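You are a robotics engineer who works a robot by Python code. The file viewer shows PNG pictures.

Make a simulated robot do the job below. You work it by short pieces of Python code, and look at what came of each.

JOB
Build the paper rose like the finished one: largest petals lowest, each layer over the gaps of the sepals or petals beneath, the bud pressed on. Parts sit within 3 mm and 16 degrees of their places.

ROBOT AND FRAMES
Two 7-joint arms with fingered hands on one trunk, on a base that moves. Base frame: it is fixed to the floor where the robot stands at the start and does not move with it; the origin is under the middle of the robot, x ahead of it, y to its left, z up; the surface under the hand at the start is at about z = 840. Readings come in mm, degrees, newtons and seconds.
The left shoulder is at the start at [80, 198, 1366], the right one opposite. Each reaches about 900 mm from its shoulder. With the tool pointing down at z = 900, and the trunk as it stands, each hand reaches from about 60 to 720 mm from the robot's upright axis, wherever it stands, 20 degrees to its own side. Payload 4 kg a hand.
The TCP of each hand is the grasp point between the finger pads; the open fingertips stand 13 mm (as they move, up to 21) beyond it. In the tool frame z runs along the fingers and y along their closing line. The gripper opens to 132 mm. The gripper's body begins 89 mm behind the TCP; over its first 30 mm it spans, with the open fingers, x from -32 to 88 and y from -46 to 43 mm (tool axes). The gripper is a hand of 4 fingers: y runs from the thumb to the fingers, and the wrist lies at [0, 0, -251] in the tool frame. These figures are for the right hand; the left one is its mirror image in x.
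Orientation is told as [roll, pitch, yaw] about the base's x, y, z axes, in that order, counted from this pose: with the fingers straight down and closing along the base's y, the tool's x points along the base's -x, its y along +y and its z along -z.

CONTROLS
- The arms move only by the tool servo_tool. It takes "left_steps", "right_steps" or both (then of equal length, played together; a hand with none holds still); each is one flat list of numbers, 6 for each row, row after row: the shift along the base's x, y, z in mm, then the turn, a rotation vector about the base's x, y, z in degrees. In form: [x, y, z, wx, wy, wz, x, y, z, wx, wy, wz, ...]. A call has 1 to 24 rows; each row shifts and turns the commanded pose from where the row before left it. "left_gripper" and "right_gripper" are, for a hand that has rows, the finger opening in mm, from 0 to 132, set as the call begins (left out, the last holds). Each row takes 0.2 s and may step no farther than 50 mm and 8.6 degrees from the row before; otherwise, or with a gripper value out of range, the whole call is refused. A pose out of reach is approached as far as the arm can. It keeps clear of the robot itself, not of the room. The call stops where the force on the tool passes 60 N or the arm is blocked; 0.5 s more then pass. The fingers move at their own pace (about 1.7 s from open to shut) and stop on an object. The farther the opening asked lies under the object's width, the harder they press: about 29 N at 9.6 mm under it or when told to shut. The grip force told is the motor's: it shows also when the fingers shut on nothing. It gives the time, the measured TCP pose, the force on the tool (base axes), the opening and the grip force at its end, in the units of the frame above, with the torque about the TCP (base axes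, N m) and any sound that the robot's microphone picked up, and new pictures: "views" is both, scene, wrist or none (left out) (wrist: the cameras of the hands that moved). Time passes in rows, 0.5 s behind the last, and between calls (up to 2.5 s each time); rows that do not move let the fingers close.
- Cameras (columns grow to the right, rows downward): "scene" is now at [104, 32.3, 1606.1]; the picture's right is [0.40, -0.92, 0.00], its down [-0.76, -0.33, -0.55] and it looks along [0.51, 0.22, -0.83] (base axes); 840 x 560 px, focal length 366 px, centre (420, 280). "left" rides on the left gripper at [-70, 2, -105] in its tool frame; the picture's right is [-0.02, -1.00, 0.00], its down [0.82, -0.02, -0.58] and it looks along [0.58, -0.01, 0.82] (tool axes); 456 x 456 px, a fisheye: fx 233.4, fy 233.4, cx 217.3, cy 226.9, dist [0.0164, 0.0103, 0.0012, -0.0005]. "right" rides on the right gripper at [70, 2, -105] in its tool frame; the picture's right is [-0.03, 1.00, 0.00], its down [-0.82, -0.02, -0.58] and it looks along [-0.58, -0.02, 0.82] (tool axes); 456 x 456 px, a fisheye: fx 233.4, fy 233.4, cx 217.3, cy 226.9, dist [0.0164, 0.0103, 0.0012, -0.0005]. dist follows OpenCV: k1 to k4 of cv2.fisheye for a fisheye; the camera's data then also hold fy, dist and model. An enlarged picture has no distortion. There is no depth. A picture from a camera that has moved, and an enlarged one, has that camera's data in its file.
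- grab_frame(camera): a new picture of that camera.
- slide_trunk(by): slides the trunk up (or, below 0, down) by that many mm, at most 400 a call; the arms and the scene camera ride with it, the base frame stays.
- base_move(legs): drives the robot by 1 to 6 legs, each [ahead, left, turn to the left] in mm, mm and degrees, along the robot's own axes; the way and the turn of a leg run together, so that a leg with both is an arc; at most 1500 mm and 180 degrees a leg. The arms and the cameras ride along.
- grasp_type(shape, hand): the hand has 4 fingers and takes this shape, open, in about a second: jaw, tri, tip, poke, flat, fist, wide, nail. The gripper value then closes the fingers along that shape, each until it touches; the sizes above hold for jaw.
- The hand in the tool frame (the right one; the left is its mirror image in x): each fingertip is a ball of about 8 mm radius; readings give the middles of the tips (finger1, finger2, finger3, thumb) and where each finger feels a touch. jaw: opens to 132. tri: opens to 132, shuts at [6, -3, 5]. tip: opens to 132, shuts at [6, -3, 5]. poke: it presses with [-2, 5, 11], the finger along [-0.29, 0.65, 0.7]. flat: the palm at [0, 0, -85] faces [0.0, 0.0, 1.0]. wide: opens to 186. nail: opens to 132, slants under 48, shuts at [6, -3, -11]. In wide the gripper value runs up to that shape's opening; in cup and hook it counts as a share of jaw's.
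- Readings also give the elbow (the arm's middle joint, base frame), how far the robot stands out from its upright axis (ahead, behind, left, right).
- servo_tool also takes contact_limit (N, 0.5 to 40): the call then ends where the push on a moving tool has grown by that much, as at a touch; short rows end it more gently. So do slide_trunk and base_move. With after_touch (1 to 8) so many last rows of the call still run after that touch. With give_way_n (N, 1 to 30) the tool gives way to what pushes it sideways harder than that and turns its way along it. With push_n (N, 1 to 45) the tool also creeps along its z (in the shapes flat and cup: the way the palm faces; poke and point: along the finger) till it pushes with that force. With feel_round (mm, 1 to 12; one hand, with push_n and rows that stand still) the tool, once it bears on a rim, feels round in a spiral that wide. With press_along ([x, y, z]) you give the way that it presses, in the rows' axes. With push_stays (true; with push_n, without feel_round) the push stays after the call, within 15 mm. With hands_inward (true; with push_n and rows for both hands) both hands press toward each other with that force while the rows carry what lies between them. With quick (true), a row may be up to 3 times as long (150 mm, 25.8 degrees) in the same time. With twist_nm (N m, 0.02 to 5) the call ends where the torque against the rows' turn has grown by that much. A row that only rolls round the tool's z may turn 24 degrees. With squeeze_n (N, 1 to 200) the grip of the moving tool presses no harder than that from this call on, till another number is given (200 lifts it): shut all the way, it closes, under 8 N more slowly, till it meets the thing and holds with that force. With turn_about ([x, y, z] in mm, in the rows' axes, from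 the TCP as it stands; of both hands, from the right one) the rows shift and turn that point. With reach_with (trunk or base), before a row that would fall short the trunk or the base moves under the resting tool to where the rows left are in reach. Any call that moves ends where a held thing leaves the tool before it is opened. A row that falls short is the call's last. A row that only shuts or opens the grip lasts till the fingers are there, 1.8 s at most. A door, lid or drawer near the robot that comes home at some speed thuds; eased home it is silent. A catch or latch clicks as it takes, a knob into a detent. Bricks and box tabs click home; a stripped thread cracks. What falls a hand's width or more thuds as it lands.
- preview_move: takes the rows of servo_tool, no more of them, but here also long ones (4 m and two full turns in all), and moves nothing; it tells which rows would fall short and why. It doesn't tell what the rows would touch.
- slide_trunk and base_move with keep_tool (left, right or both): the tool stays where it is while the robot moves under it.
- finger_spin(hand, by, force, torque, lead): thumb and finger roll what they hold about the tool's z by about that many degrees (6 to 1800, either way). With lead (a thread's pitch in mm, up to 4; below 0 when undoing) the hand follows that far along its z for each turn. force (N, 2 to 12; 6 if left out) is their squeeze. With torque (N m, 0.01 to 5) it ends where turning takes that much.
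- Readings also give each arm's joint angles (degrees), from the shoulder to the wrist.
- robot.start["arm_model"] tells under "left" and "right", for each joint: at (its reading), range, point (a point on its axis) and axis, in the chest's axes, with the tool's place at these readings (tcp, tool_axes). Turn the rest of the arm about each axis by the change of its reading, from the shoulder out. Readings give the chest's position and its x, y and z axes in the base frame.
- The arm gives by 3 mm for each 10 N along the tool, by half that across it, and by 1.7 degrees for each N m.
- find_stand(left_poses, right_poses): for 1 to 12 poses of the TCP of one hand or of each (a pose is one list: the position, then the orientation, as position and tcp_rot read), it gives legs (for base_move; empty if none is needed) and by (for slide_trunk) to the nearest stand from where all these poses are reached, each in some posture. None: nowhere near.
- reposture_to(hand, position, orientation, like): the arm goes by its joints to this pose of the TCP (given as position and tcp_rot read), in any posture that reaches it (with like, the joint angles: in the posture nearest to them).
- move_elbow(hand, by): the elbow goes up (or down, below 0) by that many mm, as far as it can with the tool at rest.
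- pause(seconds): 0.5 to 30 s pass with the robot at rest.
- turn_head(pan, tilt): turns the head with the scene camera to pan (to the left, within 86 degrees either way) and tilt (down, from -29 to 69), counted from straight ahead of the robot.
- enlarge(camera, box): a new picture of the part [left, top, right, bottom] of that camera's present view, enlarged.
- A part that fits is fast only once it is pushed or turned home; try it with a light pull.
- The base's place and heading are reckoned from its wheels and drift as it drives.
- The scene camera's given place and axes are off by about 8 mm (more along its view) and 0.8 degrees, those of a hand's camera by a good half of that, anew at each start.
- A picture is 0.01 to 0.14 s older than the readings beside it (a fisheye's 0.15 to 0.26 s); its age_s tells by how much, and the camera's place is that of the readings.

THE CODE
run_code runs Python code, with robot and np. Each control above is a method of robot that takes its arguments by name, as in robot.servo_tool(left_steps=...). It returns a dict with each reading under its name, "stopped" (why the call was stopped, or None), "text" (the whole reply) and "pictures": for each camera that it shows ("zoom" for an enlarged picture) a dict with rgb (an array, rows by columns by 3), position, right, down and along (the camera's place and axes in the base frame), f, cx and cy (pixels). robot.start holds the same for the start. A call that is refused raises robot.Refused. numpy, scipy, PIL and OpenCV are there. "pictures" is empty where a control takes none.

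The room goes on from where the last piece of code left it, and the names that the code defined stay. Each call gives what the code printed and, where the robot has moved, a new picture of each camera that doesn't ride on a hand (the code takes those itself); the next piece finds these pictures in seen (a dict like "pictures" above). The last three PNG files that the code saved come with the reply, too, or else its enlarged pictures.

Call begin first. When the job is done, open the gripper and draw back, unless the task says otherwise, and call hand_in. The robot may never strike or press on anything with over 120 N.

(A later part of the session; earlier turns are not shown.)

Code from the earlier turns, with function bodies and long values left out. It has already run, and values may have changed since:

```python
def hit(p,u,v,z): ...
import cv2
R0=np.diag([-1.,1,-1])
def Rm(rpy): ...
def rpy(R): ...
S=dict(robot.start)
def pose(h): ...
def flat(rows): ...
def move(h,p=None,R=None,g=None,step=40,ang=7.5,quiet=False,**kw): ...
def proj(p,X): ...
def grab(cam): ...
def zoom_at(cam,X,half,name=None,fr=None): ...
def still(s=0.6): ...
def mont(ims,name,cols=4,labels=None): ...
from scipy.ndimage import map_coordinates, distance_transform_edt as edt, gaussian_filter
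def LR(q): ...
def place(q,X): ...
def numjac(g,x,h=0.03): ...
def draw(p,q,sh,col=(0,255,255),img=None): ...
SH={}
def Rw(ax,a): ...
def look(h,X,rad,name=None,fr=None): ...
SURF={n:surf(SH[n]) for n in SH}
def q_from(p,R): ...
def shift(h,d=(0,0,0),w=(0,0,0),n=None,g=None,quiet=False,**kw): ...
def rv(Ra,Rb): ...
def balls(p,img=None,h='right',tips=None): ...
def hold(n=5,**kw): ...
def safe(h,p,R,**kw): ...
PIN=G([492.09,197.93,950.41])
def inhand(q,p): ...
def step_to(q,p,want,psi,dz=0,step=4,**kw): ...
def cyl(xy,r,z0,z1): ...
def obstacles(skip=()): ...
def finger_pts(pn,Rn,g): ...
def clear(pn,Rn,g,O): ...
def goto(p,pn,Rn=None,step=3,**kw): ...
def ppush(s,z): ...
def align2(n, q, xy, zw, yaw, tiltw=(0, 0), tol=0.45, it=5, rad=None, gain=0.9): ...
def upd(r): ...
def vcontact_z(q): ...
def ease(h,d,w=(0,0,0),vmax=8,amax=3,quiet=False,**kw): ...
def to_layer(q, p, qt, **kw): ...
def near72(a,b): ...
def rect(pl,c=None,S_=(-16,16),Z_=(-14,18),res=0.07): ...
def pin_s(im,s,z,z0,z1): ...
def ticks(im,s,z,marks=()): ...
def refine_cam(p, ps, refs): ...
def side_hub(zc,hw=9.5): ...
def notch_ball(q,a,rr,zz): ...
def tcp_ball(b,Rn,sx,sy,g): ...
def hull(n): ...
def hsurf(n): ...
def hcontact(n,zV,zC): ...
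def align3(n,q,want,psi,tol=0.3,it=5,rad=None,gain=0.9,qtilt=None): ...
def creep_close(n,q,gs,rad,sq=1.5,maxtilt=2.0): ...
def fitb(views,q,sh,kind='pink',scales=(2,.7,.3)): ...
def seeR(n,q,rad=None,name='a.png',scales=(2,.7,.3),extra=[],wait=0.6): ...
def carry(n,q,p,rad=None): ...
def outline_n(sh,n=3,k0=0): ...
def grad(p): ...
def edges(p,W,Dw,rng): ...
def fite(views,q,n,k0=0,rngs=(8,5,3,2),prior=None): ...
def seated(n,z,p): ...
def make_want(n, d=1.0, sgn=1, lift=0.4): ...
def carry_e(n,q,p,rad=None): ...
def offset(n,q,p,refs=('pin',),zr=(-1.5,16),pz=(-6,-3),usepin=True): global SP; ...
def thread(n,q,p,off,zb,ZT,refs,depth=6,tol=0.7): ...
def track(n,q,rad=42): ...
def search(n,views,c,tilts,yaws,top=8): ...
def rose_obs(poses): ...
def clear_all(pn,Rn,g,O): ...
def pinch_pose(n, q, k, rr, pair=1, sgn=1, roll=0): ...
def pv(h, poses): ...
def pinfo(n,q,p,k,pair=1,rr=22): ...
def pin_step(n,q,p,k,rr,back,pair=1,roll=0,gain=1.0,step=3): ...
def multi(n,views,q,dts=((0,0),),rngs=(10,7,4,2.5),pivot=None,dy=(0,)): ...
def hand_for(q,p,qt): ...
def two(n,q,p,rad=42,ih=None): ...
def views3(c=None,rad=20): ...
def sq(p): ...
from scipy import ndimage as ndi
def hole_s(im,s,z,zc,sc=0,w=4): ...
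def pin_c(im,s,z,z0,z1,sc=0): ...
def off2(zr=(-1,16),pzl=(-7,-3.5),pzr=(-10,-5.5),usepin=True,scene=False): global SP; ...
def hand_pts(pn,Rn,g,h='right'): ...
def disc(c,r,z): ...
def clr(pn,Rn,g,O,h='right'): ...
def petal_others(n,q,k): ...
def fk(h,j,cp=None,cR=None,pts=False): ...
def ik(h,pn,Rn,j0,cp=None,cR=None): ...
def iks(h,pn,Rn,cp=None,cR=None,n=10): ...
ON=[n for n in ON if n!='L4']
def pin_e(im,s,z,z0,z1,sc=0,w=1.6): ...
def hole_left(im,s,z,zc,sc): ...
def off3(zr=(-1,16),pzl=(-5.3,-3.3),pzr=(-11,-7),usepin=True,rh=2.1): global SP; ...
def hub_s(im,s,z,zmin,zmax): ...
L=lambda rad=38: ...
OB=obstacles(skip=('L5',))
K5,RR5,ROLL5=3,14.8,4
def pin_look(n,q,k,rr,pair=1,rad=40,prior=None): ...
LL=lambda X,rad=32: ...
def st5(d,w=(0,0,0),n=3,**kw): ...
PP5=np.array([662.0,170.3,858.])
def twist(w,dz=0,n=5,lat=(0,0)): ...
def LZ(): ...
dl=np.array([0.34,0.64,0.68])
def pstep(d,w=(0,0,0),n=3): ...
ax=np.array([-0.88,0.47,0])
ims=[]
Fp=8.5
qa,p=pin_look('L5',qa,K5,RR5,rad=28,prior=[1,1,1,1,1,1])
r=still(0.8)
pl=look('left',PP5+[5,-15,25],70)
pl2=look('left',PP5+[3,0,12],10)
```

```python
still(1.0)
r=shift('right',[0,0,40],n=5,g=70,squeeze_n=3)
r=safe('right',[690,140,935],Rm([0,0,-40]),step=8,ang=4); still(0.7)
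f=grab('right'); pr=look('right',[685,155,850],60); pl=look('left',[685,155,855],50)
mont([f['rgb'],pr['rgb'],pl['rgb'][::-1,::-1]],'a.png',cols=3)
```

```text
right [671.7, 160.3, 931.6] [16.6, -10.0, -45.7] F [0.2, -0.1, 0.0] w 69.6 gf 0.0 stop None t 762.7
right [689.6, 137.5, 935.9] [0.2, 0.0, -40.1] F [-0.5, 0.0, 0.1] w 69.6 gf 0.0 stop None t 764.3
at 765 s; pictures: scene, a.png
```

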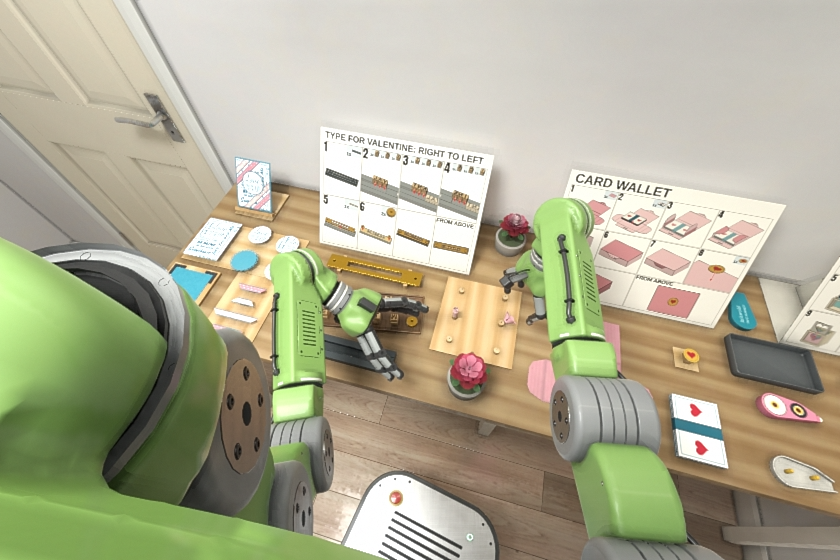

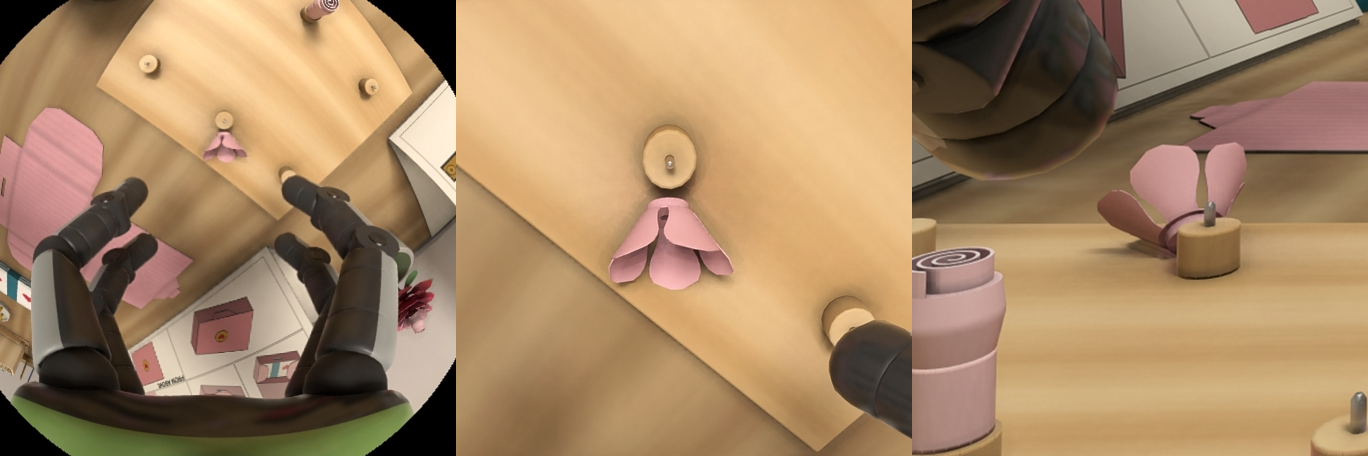

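```python
c0=hit(pr,668-456,215,850); print(c0)
pr=look('right',c0+[6,-5,6],30); pl=look('left',c0+[4,-4,6],25)
res=[]
for az in (310,320,330):
  for tl in (45,55):
    t=np.array([-np.sin(np.radians(az)),np.cos(np.radians(az))])*tl
    for dz in (0,2):
        q0=np.array([c0[0],c0[1],850+dz,*t,az%72]); qq,st=fite([pr],q0,'L5',k0=1,rngs=(14,9,5,3,2)); res.append((st[1],qq,st))
res.sort(key=lambda a:-a[0])
for a_ in res[:4]: print(a_[1].round(1),a_[2])
qa=res[0][1]; X=place(qa,SURF['L5']); print('lowest',X[:,2].min(),'axis',LR(qa)[:,2].round(2))
for k in range(5): print(k,place(qa,(Rw('z',72*k)@[18.3,0,14.6])[None])[0].round(1))
mont([draw(pr,qa,SH['L5']),draw(pl,qa,SH['L5'])[::-1,::-1]],'a.png',cols=2)
```

```text
[673.88577083 160.4659178  850.        ]
[674.4 160.  851.6  34.7  42.   41.7] (0.44, 0.72)
[674.4 160.  851.6  34.7  42.   41.7] (0.45, 0.72)
[673.4 160.7 855.6  35.   42.5  41.7] (0.67, 0.66)
[673.4 160.7 855.6  35.   42.5  41.7] (0.67, 0.66)
lowest 845.2128190378286 axis [ 0.63 -0.52  0.58]
0 [696.4 165.3 857.8]
1 [681.5 164.8 873.4]
2 [669.6 147.1 870.6]
3 [677.  136.8 853.3]
4 [693.6 148.  845.4]
at 765 s; pictures: a.png
```

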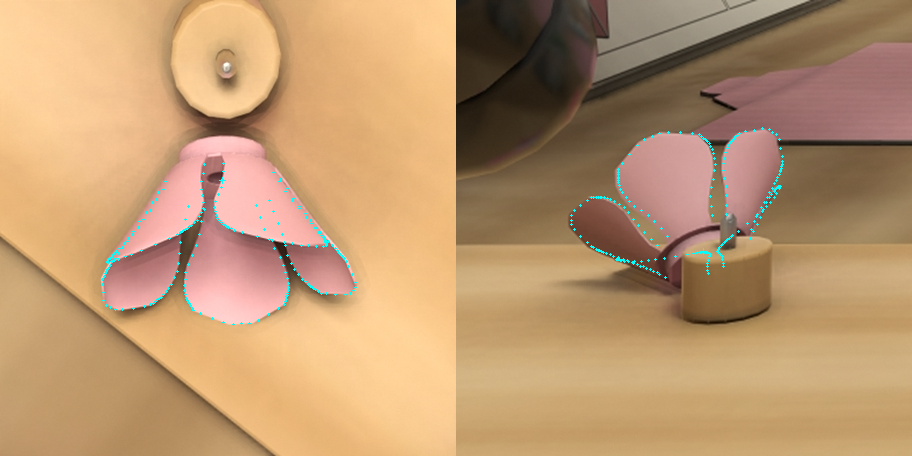

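```python
qb,st=fite([pr,pl],qa,'L5',k0=1,rngs=(8,5,3,2)); print(qb.round(2),st,place(qb,SURF['L5'])[:,2].min())
q5=qa.copy(); d=q5[:3]-pr['position']; d/=np.linalg.norm(d); q5[:3]+=d*1.2/abs(d[2]); print(q5.round(2))
jn=np.array(S['right_joint angles']); print(jn)
for k in (1,2):
  O=dict(OB); O['self']=petal_others('L5',q5,k)
  for sgn in(1,-1):
    for roll in (-12,0,12):
        pp,Rp,sl=pinch_pose('L5',q5,k,14.8,1,sgn,roll); d=clr(pp,Rp,10,O)
        best=None
        for j7 in (-120,0,120):
            j,e,m=ik('right',pp,Rp,np.r_[jn[:6],j7])
            if best is None or (e<1 and (best[1]>=1 or m>best[2])): best=(j,e,m)
        print(k,sgn,roll,pp.round(0),rpy(Rp).round(0),{a:b for a,b in d.items() if b<15},best[0].round(0),round(best[1],1),round(best[2]))
for sgn in (1,-1):
  for phi in (189.4,261.4,333.4):
    qt=np.array([*PIN[:2],947,0,0,phi-72]); pn,Rn,_=pinch_pose('L5',qt,1,14.8,1,sgn,0)
    for j7 in (-120,0,120):
        j,e,m=ik('right',pn,Rn,np.r_[-15,-25,35,100,50,-100,j7])
        if e<1: print(sgn,phi,rpy(Rn).round(0),j.round(0),round(m),'cam',(pn+Rn@[70,2,-105]).round(0)); break
```

```text
[674.57 160.03 851.43  34.8   42.17  41.22] (0.78, 0.64) 844.9443456746403
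[674.68 159.81 850.42  34.72  42.03  41.7 ]
[ -19.9   18.    44.    35.8   41.4 -120.6   11.5]
1 1 -12 [671. 156. 881.] [ -14.  -33. -143.] {'pegL5': 6.4, 'self': 6.2, 'board': 11.9} [ -23.   50.  -12.   54.   85. -164. -172.] 149.7 0
1 1 0 [668. 155. 879.] [ -13.  -21. -146.] {'pegL5': 6.3, 'self': 6.2, 'board': 11.5} [ -23.   45.  -12.   67.   85. -164. -172.] 140.7 0
1 1 12 [666. 155. 875.] [ -12.  -10. -149.] {'pegL5': 6.3, 'self': 6.2, 'board': 11.1} [ -18.   40.   11.   33.   50. -119.  118.] 0.0 31
1 -1 -12 [696. 173. 869.] [12. 10. 31.] {'pegL2': 5.6, 'pegL5': 6.3, 'self': 6.2, 'board': 5.0} [-19.  65. -12.  19.  40. -99. -73.] 7.8 14
1 -1 0 [696. 174. 865.] [13. 21. 34.] {'pegL2': 5.0, 'pegL5': 6.3, 'self': 6.2, 'board': -1.7} [ -20.   65.  -12.   19.   41. -106.  -69.] 43.0 14
1 -1 12 [695. 174. 862.] [14. 33. 37.] {'pegL2': 5.3, 'pegL5': 6.4, 'self': 6.2, 'board': -7.8} [ -21.   65.  -12.   19.   43. -114.  -64.] 78.0 14
2 1 -12 [668. 132. 863.] [ -5.  23. -98.] {'pegL5': 8.8, 'self': 6.2, 'board': -3.1} [  -9.   13.   34.   42.   57. -106.   48.] 0.0 40
2 1 0 [668. 133. 859.] [ -6.  35. -99.] {'pegL5': 8.9, 'self': 6.2, 'board': -9.0} [  -3.   13.   29.   44.   68. -102.   39.] 0.0 42
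2 1 12 [668. 134. 855.] [  -7.   47. -101.] {'pegL5': 8.7, 'self': 6.2, 'board': -14.4} [   1.   17.   19.   45.   79. -100.   30.] 0.0 43
2 -1 -12 [672. 158. 882.] [  7. -47.  79.] {'pegL5': 8.7, 'self': 6.2, 'board': 12.1} [  -2.   20.    8.   58.   80. -104. -141.] 0.0 31
2 -1 0 [672. 162. 880.] [  6. -35.  81.] {'pegL5': 8.9, 'self': 6.2, 'board': 11.8} [  -7.   20.   12.   60.   70. -107. -132.] 0.0 38
2 -1 12 [672. 164. 877.] [  5. -23.  82.] {'pegL5': 8.8, 'self': 6.2, 'board': 11.2} [ -12.   21.   17.   56.   59. -110. -124.] 0.0 43
1 189.4 [ 39.   0. -81.] [ -56.  -31.   28.  116.    4. -102.   75.] 31 cam [ 403.  236. 1045.]
1 261.4 [39.  0. -9.] [ -13.  -25.   38.   99.   74. -115.  -22.] 41 cam [ 429.  125. 1045.]
1 333.4 [39.  0. 63.] [ -21.    7.   62.   20.   94. -152.  -62.] 12 cam [ 543.  115. 1045.]
-1 189.4 [-39.   0.  99.] [ -62.  -27.   29.  111.    4. -106.  -99.] 36 cam [ 417.  133. 1042.]
-1 261.4 [-39.   0. 171.] [ -16.  -41.   54.   94.   69. -107.  153.] 19 cam [ 531.  106. 1042.]
-1 333.4 [ -39.    0. -117.] [ -18.   -1.   72.   18.   95. -154.  117.] 10 cam [ 592.  206. 1042.]
at 765 s; pictures: none, as the robot has not moved
```

```python
K5,SG5,ROLL5=2,-1,4
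pp,Rp,sl=pinch_pose('L5',q5,K5,RR5,1,SG5,ROLL5); pre=pp-20*Rp[:,2]
O=dict(OB); O['self']=petal_others('L5',q5,K5); print(pre.round(1),rpy(Rp).round(1),clr(pp,Rp,10,O))
txt=pv('right',[(np.array([675,150,950.]),Rm([0,0,20])),(pre+[0,0,35],Rp),(pre,Rp),(pp,Rp)]); print(txt[:200])
if 'every row is in reach' in txt:
    move('right',[675,150,950.],Rm([0,0,20]),g=11,step=10); move('right',pre+[0,0,35],Rp,step=10); move('right',pre,Rp,step=8); print(S['right_joint angles'])
    qa,p=pin_look('L5',q5,K5,RR5,rad=28,prior=[1,1,1,3,3,3])
    pl=look('left',q5[:3]+[0,-8,15],35)
    mont([p['over'],balls(pl,draw(pl,q5,SH['L5']))[::-1,::-1]],'a.png',cols=2)
```

```text
[672.8 152.  895.8] [  5.7 -31.4  81.3] {'pegL1': 99.6, 'pegL2': 36.8, 'pegL3': 42.4, 'pegL4': 109.7, 'pegL5': 8.9, 'pegbud': 87.7, 'bud': 83.4, 'pot': 96.6, 'rose': 78.5, 'self': 6.2, 'board': 11.7}
every row is in reach
right fingertips at the last pose, as now bent (base frame): [[627.0, 154.0, 869.0], [632.0, 184.0, 888.0], [717.0, 175.0, 881.0], [712.0, 146.0, 861.0]]
right [675.8, 149.6, 950.7] [-0.4, -0.2, 20.0] F [-0.5, 0.0, 0.2] w 11.1 gf 0.0 stop None t 767.5
right [674.6, 151.4, 929.9] [6.0, -31.4, 81.2] F [-0.1, -0.4, 0.4] w 11.1 gf 0.0 stop None t 770.1
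right [669.3, 153.0, 894.6] [5.9, -31.0, 81.4] F [-0.1, -0.9, -0.6] w 11.1 gf 0.0 stop None t 771.4
[-7.5, 14.3, 25.7, 55.2, 67.8, -111.8, -126.9]
[673.63 159.78 850.81  34.31  42.27  41.8 ] (0.77, 0.62) F [0.08, -0.31, -0.01] None 11.1 0.1
pinch mid: along 17.4 side -1.5 normal -1.33 | y-axis vs normal: along -0.2 side -0.2 | balls normal [-15.6  13. ]
at 772 s; pictures: scene, a.png
```

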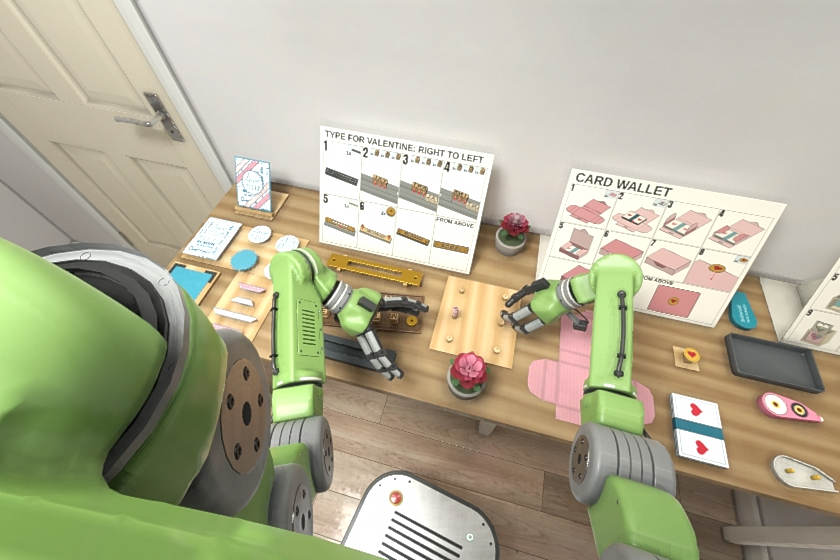

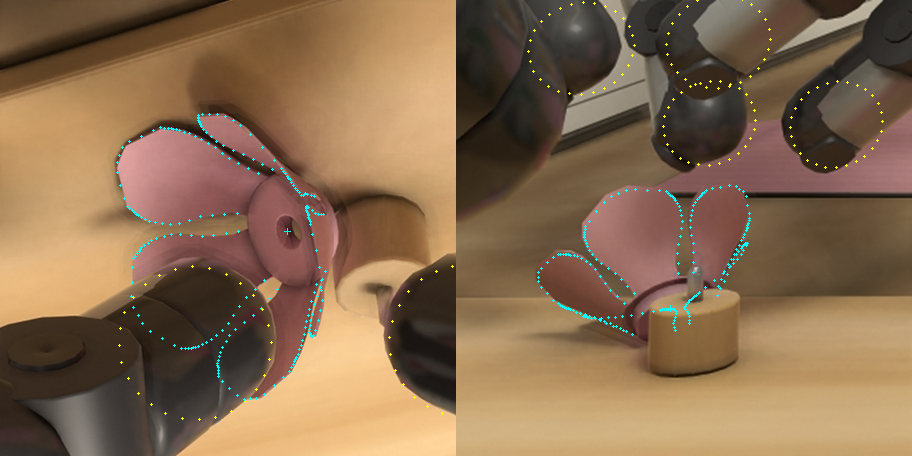

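```python
PR=[1,1,1,8,8,8]; ims=[]
for back,gain in ((10,0.7),(4.5,0.4),(0.8,0.3)):
    pin_step('L5',qa,p,K5,RR5,back,1,ROLL5,gain=gain,step=2); qa,p=pin_look('L5',q5,K5,RR5,rad=28,prior=PR); ims.append(p['over'])
pl=look('left',q5[:3]+[0,-8,15],35); ims.append(balls(pl,draw(pl,q5,SH['L5']))[::-1,::-1])
mont(ims,'a.png',cols=2)
```

```text
step [ 0.73  4.43 -7.02]
[674.11 159.63 852.25  34.12  42.04  41.77] (0.7, 0.59) F [0.35, 0.23, 0.12] None 11.1 0.1
pinch mid: along 9.4 side -1.0 normal -0.69 | y-axis vs normal: along 0.0 side -0.3 | balls normal [-15.   13.6]
step [ 0.16  3.04 -4.88]
[674.21 161.09 851.67  34.53  42.33  42.01] (0.75, 0.57) F [-0.02, 0.11, -0.09] None 11.1 0.0
pinch mid: along 4.4 side -1.0 normal -1.34 | y-axis vs normal: along -0.3 side -0.2 | balls normal [-15.6  13. ]
step [ 0.29  2.26 -3.88]
[673.85 160.64 850.37  34.91  41.6   41.85] (0.79, 0.48) F [0.08, -0.03, 0.19] None 11.1 0.1
pinch mid: along 1.7 side -0.2 normal -0.08 | y-axis vs normal: along 0.4 side -0.2 | balls normal [-14.4  14.2]
at 777 s; pictures: scene, a.png
```

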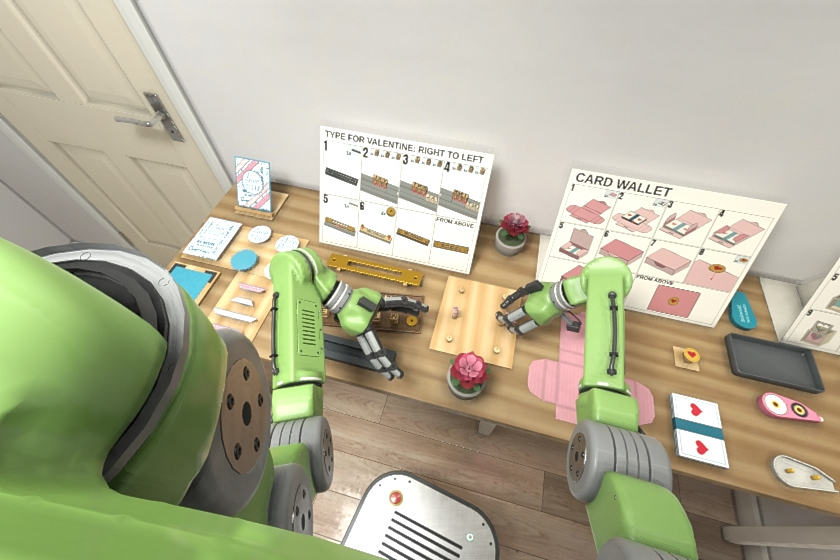

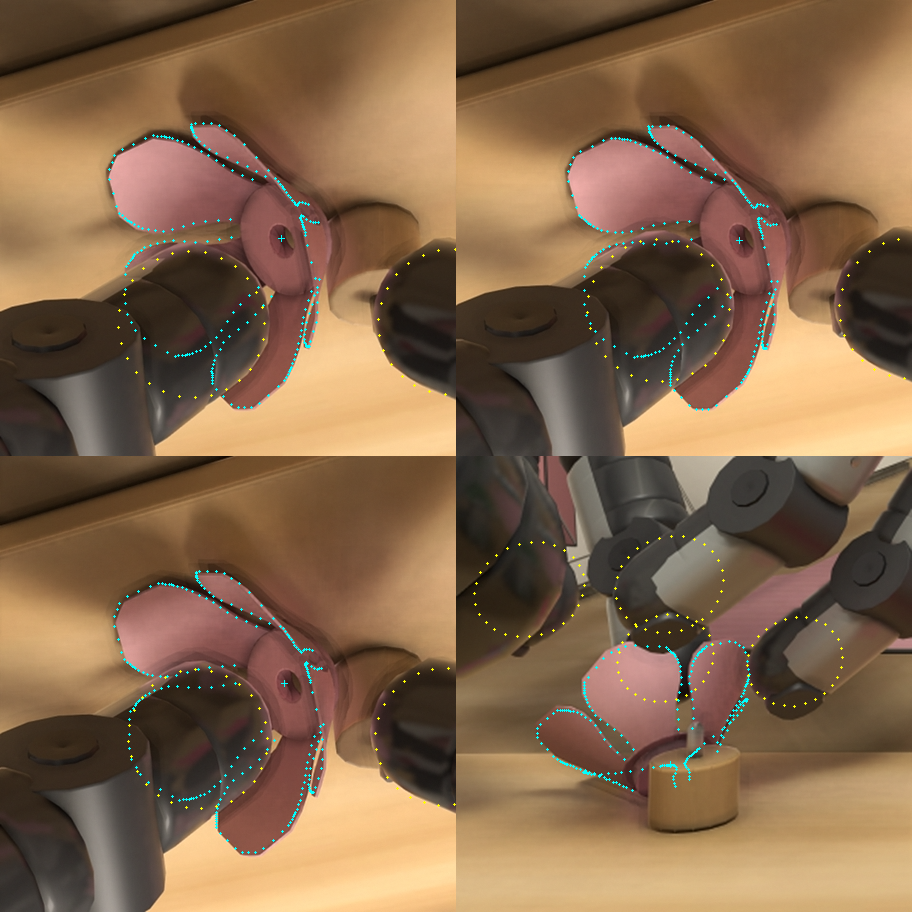

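```python
pt,Rt=p['tcpm']; shift('right',0.6*Rt[:,2],n=2,quiet=True)
r=hold(6,right_gripper=6.0,squeeze_n=3); qa,p=pin_look('L5',q5,K5,RR5,rad=28,prior=PR); ims=[p['over']]
r=hold(10,right_gripper=0.0,squeeze_n=3); qa,p=pin_look('L5',qa,K5,RR5,rad=28,prior=[1,1,1,1,1,1]); ims.append(p['over']); print(S['right_fingertips'])
t=S.get('right_touch')
if t and t[0] is not None and t[3] is not None:
    r=ease('right',[3,-3,25],vmax=3); qa,p,pl=two('L5',qa,p,rad=28); pinfo('L5',qa,p,K5,1,RR5); ims+=[p['over'],pl['over']]
mont(ims,'a.png',cols=2)
```

```text
[674.77 159.56 849.76  34.45  41.68  42.2 ] (0.8, 0.52) F [-0.21, -0.26, -0.23] None 6.5 0.1
pinch mid: along 0.7 side -0.5 normal -0.24 | y-axis vs normal: along 0.3 side -0.7 | balls normal [-10.8  10.4]
[674.72 161.51 848.23  35.23  39.68  43.74] (0.9, 0.43) F [0.27, -0.06, -0.25] [[19.1, 1.2, 5.4], None, None, [19.1, 0.1, 5.0]] 0.1 2.8
pinch mid: along 3.1 side 0.1 normal -0.42 | y-axis vs normal: along 2.2 side -2.3 | balls normal [-6.9  6. ]
[[18.5, 6.6, 5.1], [-17.8, 6.7, 5.2], [-17.3, -6.3, 5.6], [17.8, -6.3, 5.2]]
right [674.4, 159.1, 906.0] [5.7, -30.9, 81.3] F [-0.3, 0.0, 0.0] w 0.1 gf 3.0 stop None t 785.9
pred [677.42 159.25 875.53  35.2   39.66  43.78] fit [678.7  159.65 875.66  37.07  34.02  45.7 ] (1.09, 0.35) [[18.5, 0.7, 4.9], None, None, [19.5, -0.1, 4.3]] [0.14, 0.0, 0.1]
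pinch mid: along 3.7 side -0.8 normal 0.30 | y-axis vs normal: along 7.3 side -5.4 | balls normal [-6.1  6.7]
at 787 s; pictures: scene, a.png
```

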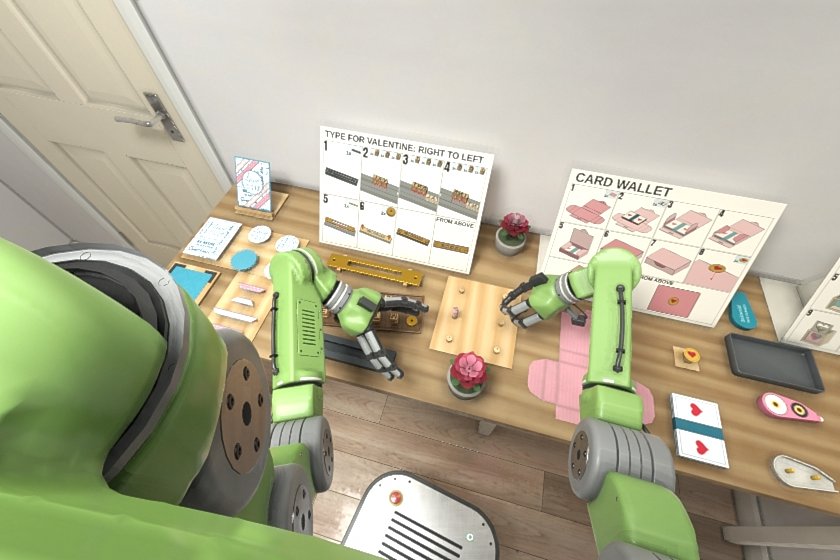

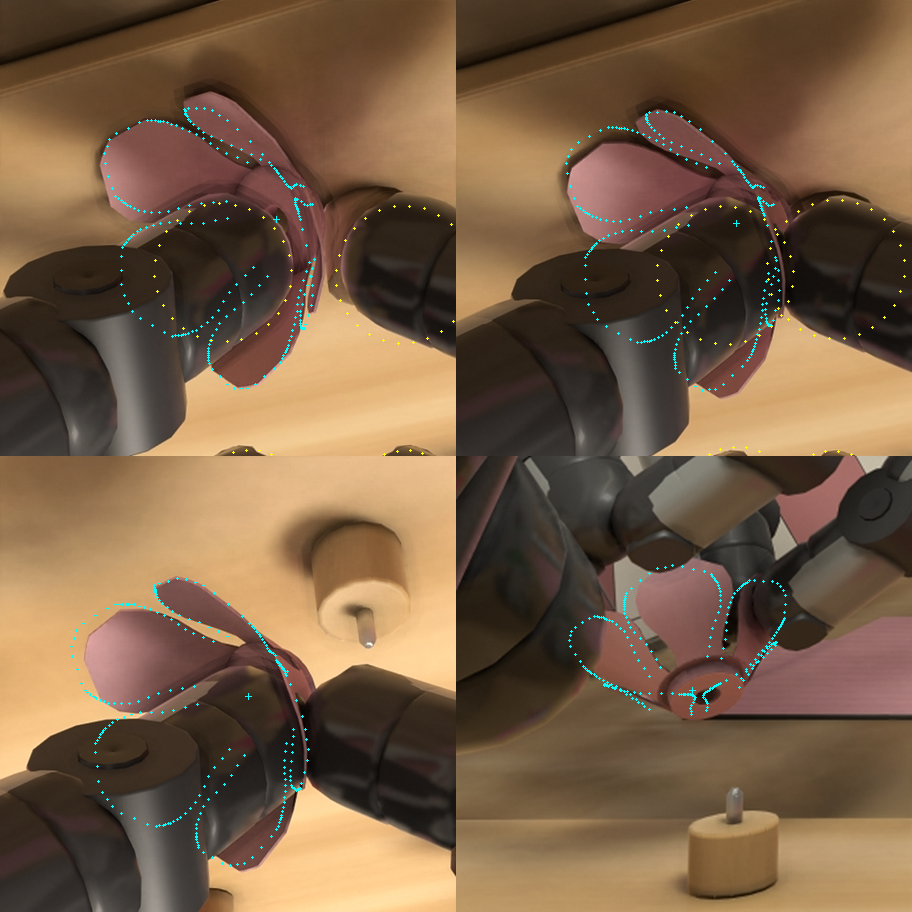

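```python
ON=[n for n in ON if n!='L5']
def q_nom(n,k,pt,Rt,rr,sgn,roll):
    q0=np.zeros(6); pn,Rn,_=pinch_pose(n,q0,k,rr,1,sgn,roll); A=Rt@Rn.T; return q_from(pt-A@pn,A)
def fit_pinch(n,k,views,p,sgn,rrs=(13,14.5,16),rolls=(-8,0,8,16),tw=(0,)):
    pt,Rt=p['tcpm']; res=[]
    for rr in rrs:
        for ro in rolls:
            for t in tw:
                c=pt+Rt@[18,0,5.2]; R2=Rt@Rw('x',t); q0=q_nom(n,k,c-R2@[18,0,5.2],R2,rr,sgn,ro); qq,st=fite(views,q0,n,k0=1,rngs=(9,6,3,2)); res.append((st[1],qq,st))
    res.sort(key=lambda a:-a[0])
    for a_ in res[:3]: print(a_[1].round(2),a_[2])
    return res[0][1]
qa=fit_pinch('L5',K5,[p],p,SG5); pinfo('L5',qa,p,K5,1,RR5); im0=draw(p,qa,SH['L5'])
qt=np.array([*PIN[:2],985,0,0,189.4-72*K5]); pn,Rn=hand_for(qa,p,qt); pt,Rt=pose('right'); p0=p
print(pn.round(1),rpy(Rn).round(1))
txt=pv('right',[(pt+[-20,0,105],Rt),(pn+[0,0,10],Rn),(pn-[0,0,40],Rn)]); print(txt[:250])
mont([im0],'a.png')
```

```text
[676.35 156.36 881.15  40.28  42.63  48.68] (0.99, 0.46)
[676.06 158.27 878.59  37.52  42.67  51.72] (0.75, 0.46)
[674.21 156.11 878.3   31.37  46.6   50.12] (0.76, 0.42)
pinch mid: along -3.4 side -0.9 normal 0.00 | y-axis vs normal: along -0.5 side -3.5 | balls normal [-6.5  6.5]
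[477.6 215.5 994.2] [-39.5   8.6  87.8]
every row is in reach
right fingertips at the last pose, as now bent (base frame): [[475.0, 198.0, 948.0], [476.0, 233.0, 943.0], [486.0, 234.0, 951.0], [485.0, 199.0, 956.0]]
at 787 s; pictures: scene, a.png
```

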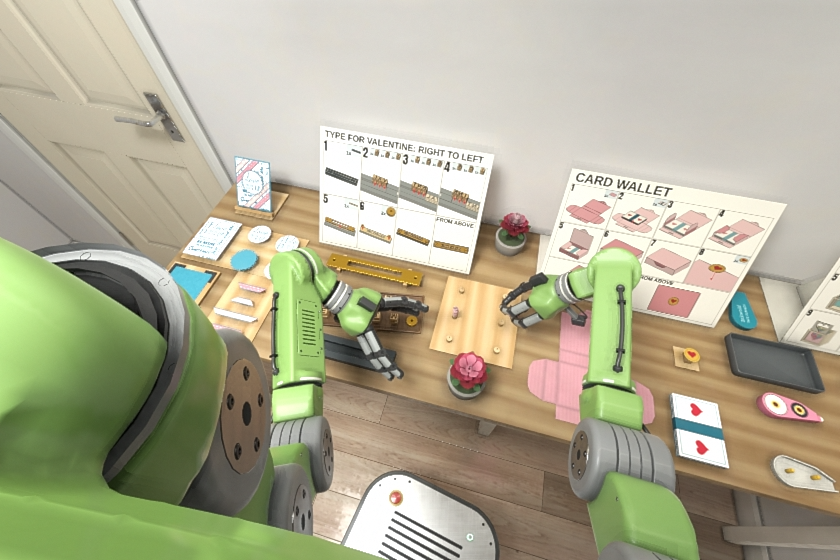

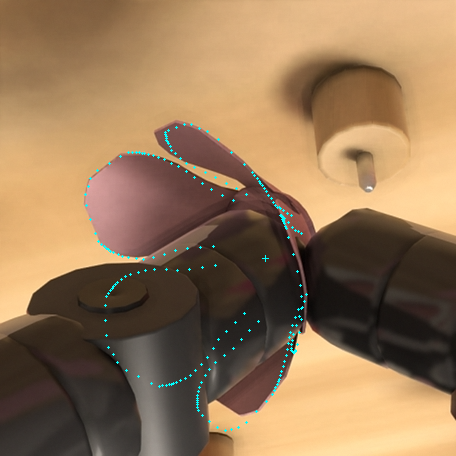

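```python
pt,Rt=p['tcpm']; qa=q_nom('L5',K5,pt,Rt,14,SG5,4); p0=p
qt=np.array([545,205,990,0,0,189.4-72*K5]); pn,Rn=hand_for(qa,p,qt); pt,Rt=pose('right')
txt=pv('right',[(pt+[-20,0,95],Rt),(pn,Rn)]); print(txt[:150])
if 'every row is in reach' in txt:
    r=ease('right',[-20,0,95],vmax=10); print(S.get('right_touch'))
    r=move('right',pn,Rn,step=7,ang=3); print(S.get('right_touch'),S['right_joint angles'])
    still(0.7); ih=inhand(qa,p0); pt,Rt=pose('right'); qq=q_from(pt+Rt@R0@ih[:3],Rt@R0@LR(ih))
    p=look('right',qq[:3]+[0,0,6],28); pl=look('left',qq[:3]+[0,0,6],26); ps=zoom_at('scene',qq[:3],24,None,grab('scene'))
    mont([draw(p,qq,SH['L5']),draw(pl,qq,SH['L5'])[::-1,::-1],sq(ps)],'a.png',cols=3)
```

```text
every row is in reach
right fingertips at the last pose, as now bent (base frame): [[525.0, 203.0, 995.0], [521.0, 238.0, 993.0], [531.0, 240.0, 1001.
right [654.5, 159.5, 999.4] [5.8, -30.9, 81.3] F [0.3, 0.5, 0.0] w 0.1 gf 3.0 stop None t 790.1
[[18.8, 0.8, 5.4], None, None, [19.1, -0.2, 5.1]]
right [527.3, 221.9, 1004.1] [-37.9, 3.1, 97.2] F [0.1, -0.3, -0.1] w 0.1 gf 3.1 stop None t 794.8
[[19.5, 0.9, 4.9], None, None, [19.2, -0.7, 4.5]] [-55.2, -20.7, 39.3, 101.4, 8.9, -114.9, -103.6]
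at 796 s; pictures: scene, a.png
```

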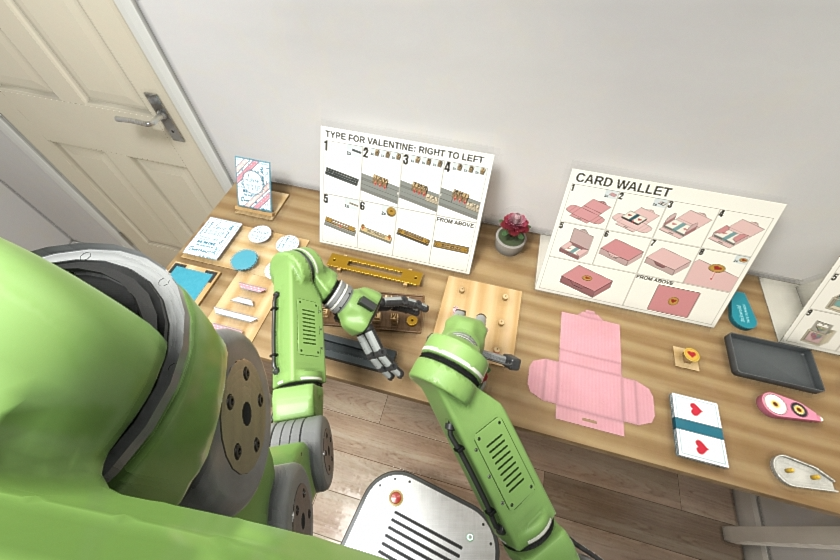

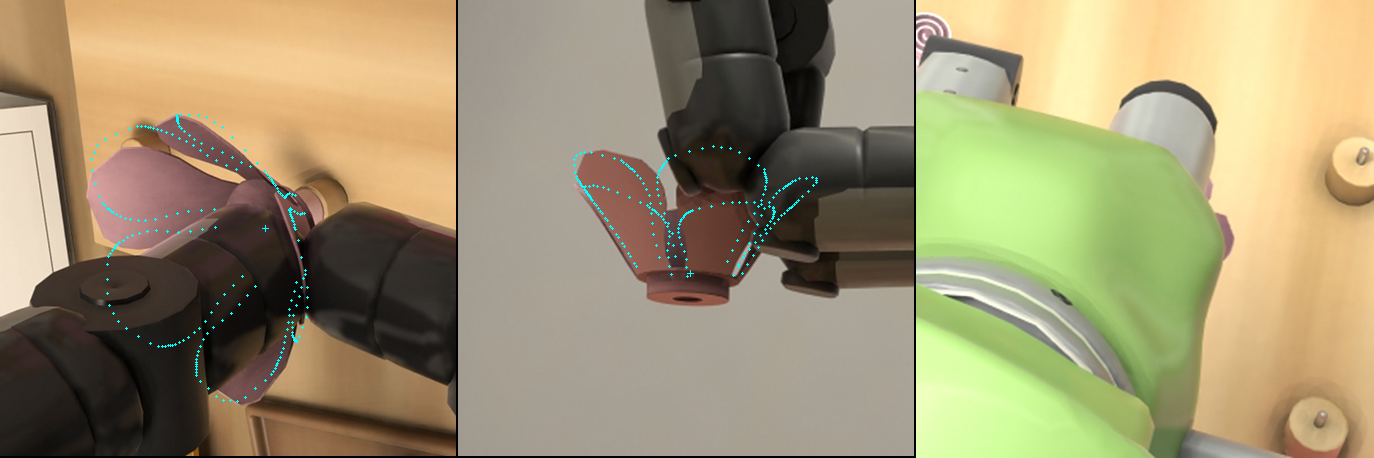

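```python
def fmask(p):
    if 'fm' not in p:
        I=gaussian_filter(p['rgb'].astype(float),(1,1,0)); m=(I.max(2)<85)&((I[...,0]-I[...,1])<16); m=ndi.binary_opening(m,iterations=3); p['fm']=ndi.binary_dilation(m,iterations=5)
    return p['fm']
def fitm(views,q,n,k0=1,rngs=(8,5,3,2),prior=None):
    X,D=outline_n(SH[n],4,k0); q=np.array(q,float); q0=q.copy()
    for rng in rngs:
        for it in range(2):
            E=[list(edges(p,place(q,X),D@LR(q).T,rng)) for p in views]
            for p,e in zip(views,E):
                m=fmask(p); uv=np.clip(e[0].round().astype(int),0,455); u2=np.clip(proj(p,place(q,X)).round().astype(int),0,455); e[2]=e[2]*~(m[uv[:,1],uv[:,0]]|m[u2[:,1],u2[:,0]])
            def r_(x): 
                W=place(x,X); return np.concatenate([((proj(p,W)-e[0])*e[1]).sum(1) for p,e in zip(views,E)])
            w=np.concatenate([e[2] for e in E]); sc=max(0.6,rng/4)
            for _ in range(4):
                r=r_(q); ww=w/(1+(r/sc)**2); J=numjac(r_,q); A=(J*ww[:,None]).T@J; b=(J*ww[:,None]).T@r
                if prior is not None: A=A+np.diag(prior); b=b+np.array(prior)*(q-q0)
                q=q-np.linalg.solve(A+1e-6*np.eye(6),b)
    r=r_(q); return q,(float(np.median(abs(r[w>0])).round(2)),float(((abs(r)<1)&(w>0)).mean().round(2)))
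pt,Rt=p['tcpm']; res=[]
for rr in (13,14.5):
    for ro in (-4,4,12,20):
        q0=q_nom('L5',K5,pt,Rt,rr,SG5,ro)
        for V,nm in (([p],'R'),([p,pl],'B')):
            q_,st=fitm(V,q0,'L5',rngs=(12,8,5,3,2)); res.append((nm,st[1],q_,st))
for nm in 'RB':
    L_=sorted([r for r in res if r[0]==nm],key=lambda a:-a[1])
    for a_ in L_[:2]: print(nm,a_[2].round(2),a_[3]); pinfo('L5',a_[2],p,K5,1,RR5)
    if nm=='R': qr=L_[0][2]
    else: qb=L_[0][2]
mont([draw(p,qr,SH['L5']),draw(pl,qr,SH['L5'])[::-1,::-1],draw(p,qb,SH['L5']),draw(pl,qb,SH['L5'])[::-1,::-1]],'a.png',cols=2)
```

```text
R [547.2  207.73 991.02   0.45  -0.66  58.7 ] (0.38, 0.49)
pinch mid: along 0.1 side -2.6 normal 0.63 | y-axis vs normal: along 0.8 side -10.3 | balls normal [-5.8  7. ]
R [546.83 207.55 991.37   0.37  -0.2   58.66] (0.45, 0.47)
pinch mid: along -0.4 side -2.6 normal 0.58 | y-axis vs normal: along 0.4 side -10.2 | balls normal [-5.8  7. ]
B [547.06 207.59 991.07   0.13  -0.52  58.8 ] (0.61, 0.38)
pinch mid: along -0.0 side -2.6 normal 0.67 | y-axis vs normal: along 0.6 side -10.5 | balls normal [-5.7  7.1]
B [546.86 207.57 991.23  -0.32   0.24  58.44] (0.56, 0.37)
pinch mid: along -0.3 side -2.4 normal 0.45 | y-axis vs normal: along -0.2 side -10.3 | balls normal [-6.   6.9]
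at 796 s; pictures: a.png
```

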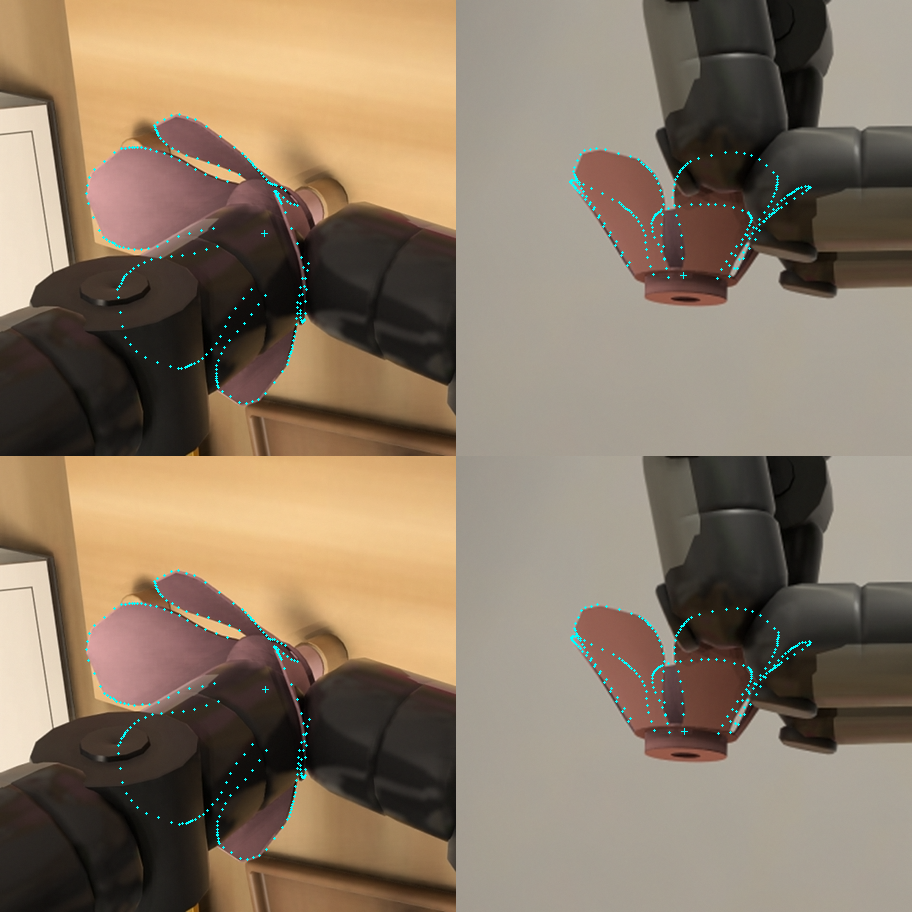

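```python
qa=qb.copy(); p0=p
Z=Rw('z',12); ql5=q_from(np.array([636,212,850.4]),Z@LR(q5)); print(ql5.round(1),place(ql5,SURF['L5'])[:,2].min())
pn,Rn=hand_for(qa,p,ql5); print(pn.round(1),rpy(Rn).round(1),{a:b for a,b in clr(pn,Rn,10,OB).items() if b<40})
O=dict(OB); O['self']=petal_others('L5',ql5,1)
for roll in (0,4,8):
    pp,Rp,sl=pinch_pose('L5',ql5,1,15.4,1,1,roll); j,e,m=ik('right',pp,Rp,np.array([-18,40,11,33,50,-119,118.]))
    print(roll,pp.round(0),rpy(Rp).round(0),{a:b for a,b in clr(pp,Rp,10,O).items() if b<40},j.round(0),round(e,1),round(m),'cam',(pp+Rp@[70,2,-105]).round(0))
print(pv('right',[(np.array([pn[0],pn[1],1000]),Rn),(pn,Rn)])[:200])
```

```text
[636.  212.  850.4  25.2  48.3  53.7] 843.989020036652
[636.9 218.5 877.8] [ 12.3 -21.8  83.3] {'pegL3': 38.8, 'pegL5': 17.9, 'pegbud': 35.1, 'bud': 26.5, 'board': 10.8}
0 [631. 206. 879.] [ -12.  -21. -134.] {'pegL3': 35.3, 'pegL5': 21.5, 'pegbud': 35.3, 'bud': 18.2, 'self': 6.5, 'board': 12.6} [ -27.   65.  -12.   19.   42. -114.  111.] 13.2 14 cam [718. 264. 949.]
4 [630. 206. 878.] [ -11.  -18. -135.] {'pegL3': 33.4, 'pegL5': 21.2, 'pegbud': 35.9, 'bud': 19.9, 'self': 6.5, 'board': 12.4} [ -27.   65.  -12.   19.   42. -112.  109.] 1.8 14 cam [715. 259. 955.]
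8 [629. 205. 877.] [ -11.  -14. -136.] {'pegL3': 31.5, 'pegL5': 20.9, 'pegbud': 36.6, 'bud': 21.6, 'self': 6.4, 'board': 12.3} [ -26.   46.    6.   30.   48. -122.  115.] 0.0 28 cam [711. 254. 961.]
every row is in reach
right fingertips at the last pose, as now bent (base frame): [[626.0, 203.0, 868.0], [629.0, 236.0, 881.0], [642.0, 236.0, 879.0], [638.0, 202.0, 865.0]]
at 796 s; pictures: scene
```

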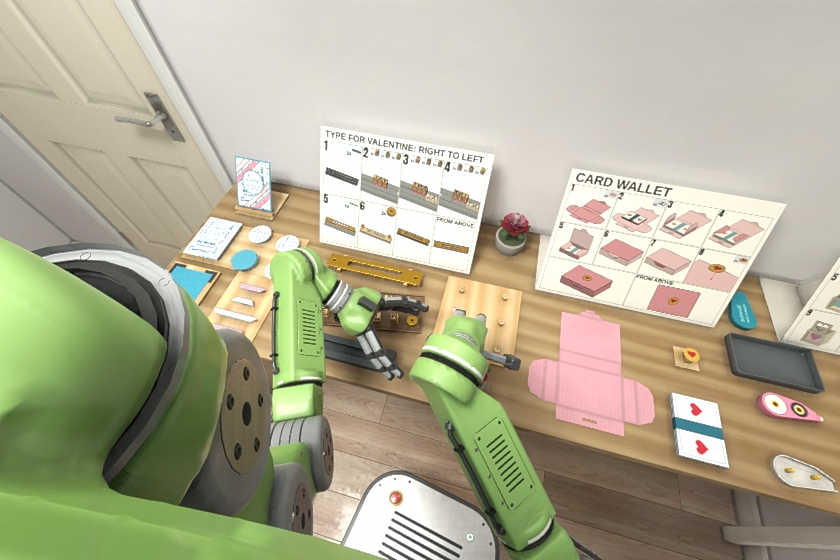

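```python
r=move('right',[pn[0],pn[1],1000],Rn,step=7,ang=3); print(S.get('right_touch'))
r=upd(robot.slide_trunk(by=-40,keep_tool='both')); print(r['stopped'],S['chest position'],S['left_position'],S['right_position'],S.get('right_touch'))
pt,Rt=pose('right'); r=ease('right',pn+[0,0,14]-pt,rv(Rn,Rt),vmax=8)
def twom(n,q,p,rad=28,left=True):
    ih=inhand(q,p); still(0.7); pt,Rt=pose('right'); qq=q_from(pt+Rt@R0@ih[:3],Rt@R0@LR(ih)); c=place(qq,np.array([[0,0,5.]]))[0]
    p=look('right',c,rad); pl=look('left',c,rad); pt,Rt=p['tcpm']; qq=q_from(pt+Rt@R0@ih[:3],Rt@R0@LR(ih))
    q2,st=fitm([p],qq,n,rngs=(6,4,2.5),prior=[2,2,2,1,1,1]); print('pred',qq.round(2),'fit',q2.round(2),st,S.get('right_touch'),S['right_mean force'])
    p['over']=draw(p,q2,SH[n]); pl['over']=draw(pl,q2,SH[n])[::-1,::-1]; return q2,p,pl
qa,p,pl=twom('L5',qa,p0); print('lowest',place(qa,SURF['L5'])[:,2].min())
mont([p['over'],pl['over']],'a.png',cols=2)
```

```text
right [636.7, 217.1, 1001.3] [12.7, -21.7, 83.3] F [-0.3, 0.5, 1.0] w 0.1 gf 3.1 stop None t 799.7
[[18.9, 1.1, 3.9], None, None, [18.9, -0.7, 5.0]]
None [116.0, 154.3, 1383.0] [493.2, 334.2, 944.9] [636.2, 217.8, 1001.7] [[19.1, 1.5, 4.7], None, None, [18.6, 0.1, 5.3]]
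right [637.4, 218.5, 893.1] [12.3, -21.9, 83.5] F [0.1, -0.3, 0.6] w 0.1 gf 2.8 stop None t 806.0
pred [636.16 211.97 865.73  25.14  48.33  53.9 ] fit [636.18 211.8  865.8   25.28  48.64  53.8 ] (0.51, 0.49) [[19.0, 1.1, 4.3], None, None, [19.9, -0.4, 5.3]] [-0.08, 0.22, -0.17]
lowest 859.2716101670321
at 807 s; pictures: scene, a.png
```

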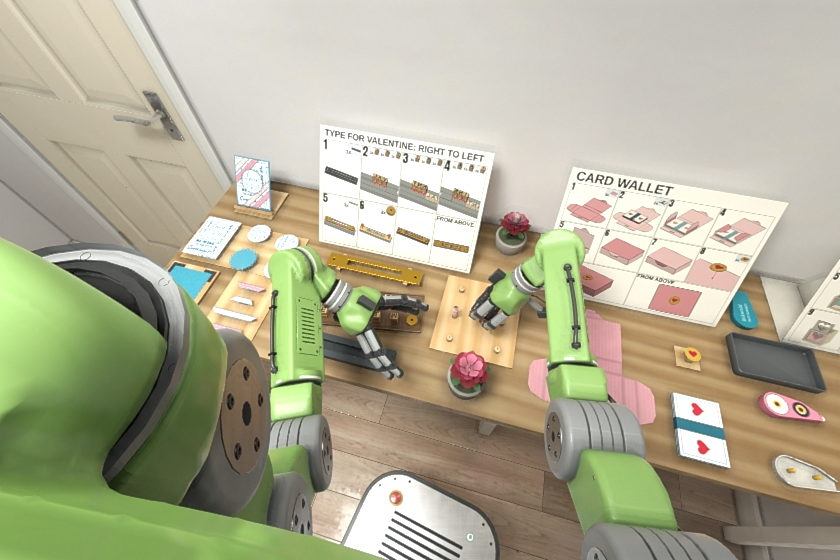

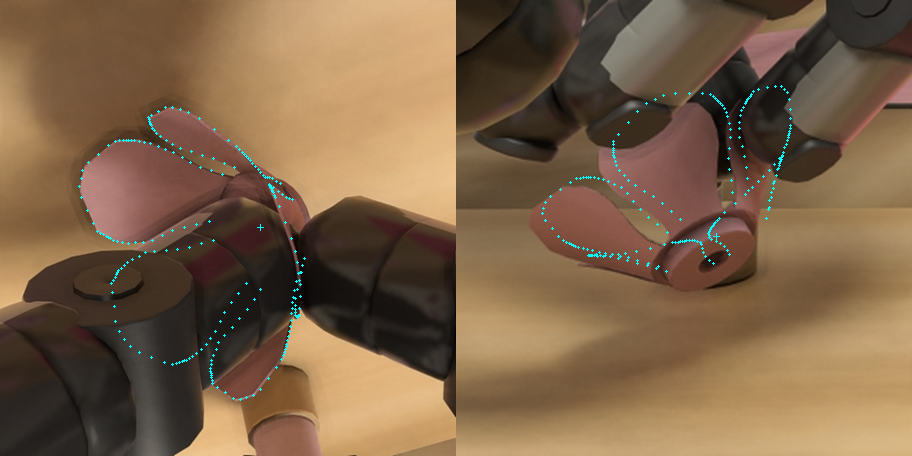

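```python
r=shift('right',[0,0,-11.5],n=6); qa,p,pl=twom('L5',qa,p); low=place(qa,SURF['L5'])[:,2].min(); print('lowest',low)
r=shift('right',[0,0,-max(0,low-845.4)],n=4); qa,p,pl=twom('L5',qa,p); print('lowest',place(qa,SURF['L5'])[:,2].min()); ims=[pl['over']]
r=hold(8,right_gripper=10.0); pt,Rt=pose('right')
r=shift('right',-22*Rt[:,2],n=6); still(0.6)
p=look('right',qa[:3]+[5,-3,6],30); pl=look('left',qa[:3]+[5,-3,6],28)
ql,st=fitm([p],qa-[0,0,1,0,0,0],'L5',rngs=(14,9,5,3,2)); print(ql.round(2),st,place(ql,SURF['L5'])[:,2].min())
mont(ims+[draw(p,ql,SH['L5']),draw(pl,ql,SH['L5'])[::-1,::-1]],'a.png',cols=3)
```

```text
right [637.8, 217.1, 881.7] [12.2, -22.0, 83.4] F [0.3, 0.3, 0.3] w 0.1 gf 2.9 stop None t 808.1
pred [636.39 211.2  853.76  25.41  48.59  53.73] fit [636.38 211.23 853.8   25.57  48.73  53.77] (0.58, 0.44) [[18.5, 1.0, 4.5], None, None, [19.1, -0.3, 5.3]] [-0.21, -0.15, 0.08]
lowest 847.1910674447154
right [636.8, 217.4, 879.2] [12.2, -21.9, 83.4] F [0.4, 0.6, 0.0] w 0.1 gf 2.5 stop None t 809.7
pred [635.96 210.47 852.67  25.48  48.73  53.79] fit [635.99 210.66 852.69  25.71  48.42  53.54] (0.58, 0.4) [[19.6, 0.7, 3.8], None, None, [18.5, -0.3, 5.7]] [0.27, -0.17, 0.08]
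lowest 846.156465544136
right [639.8, 210.3, 898.3] [12.2, -21.8, 83.4] F [0.7, -0.9, -0.3] w 9.9 gf 0.0 stop None t 814.6
[635.84 210.96 851.16  31.05  45.81  59.19] (0.41, 0.69) 844.6726554712749
at 815 s; pictures: scene, a.png
```

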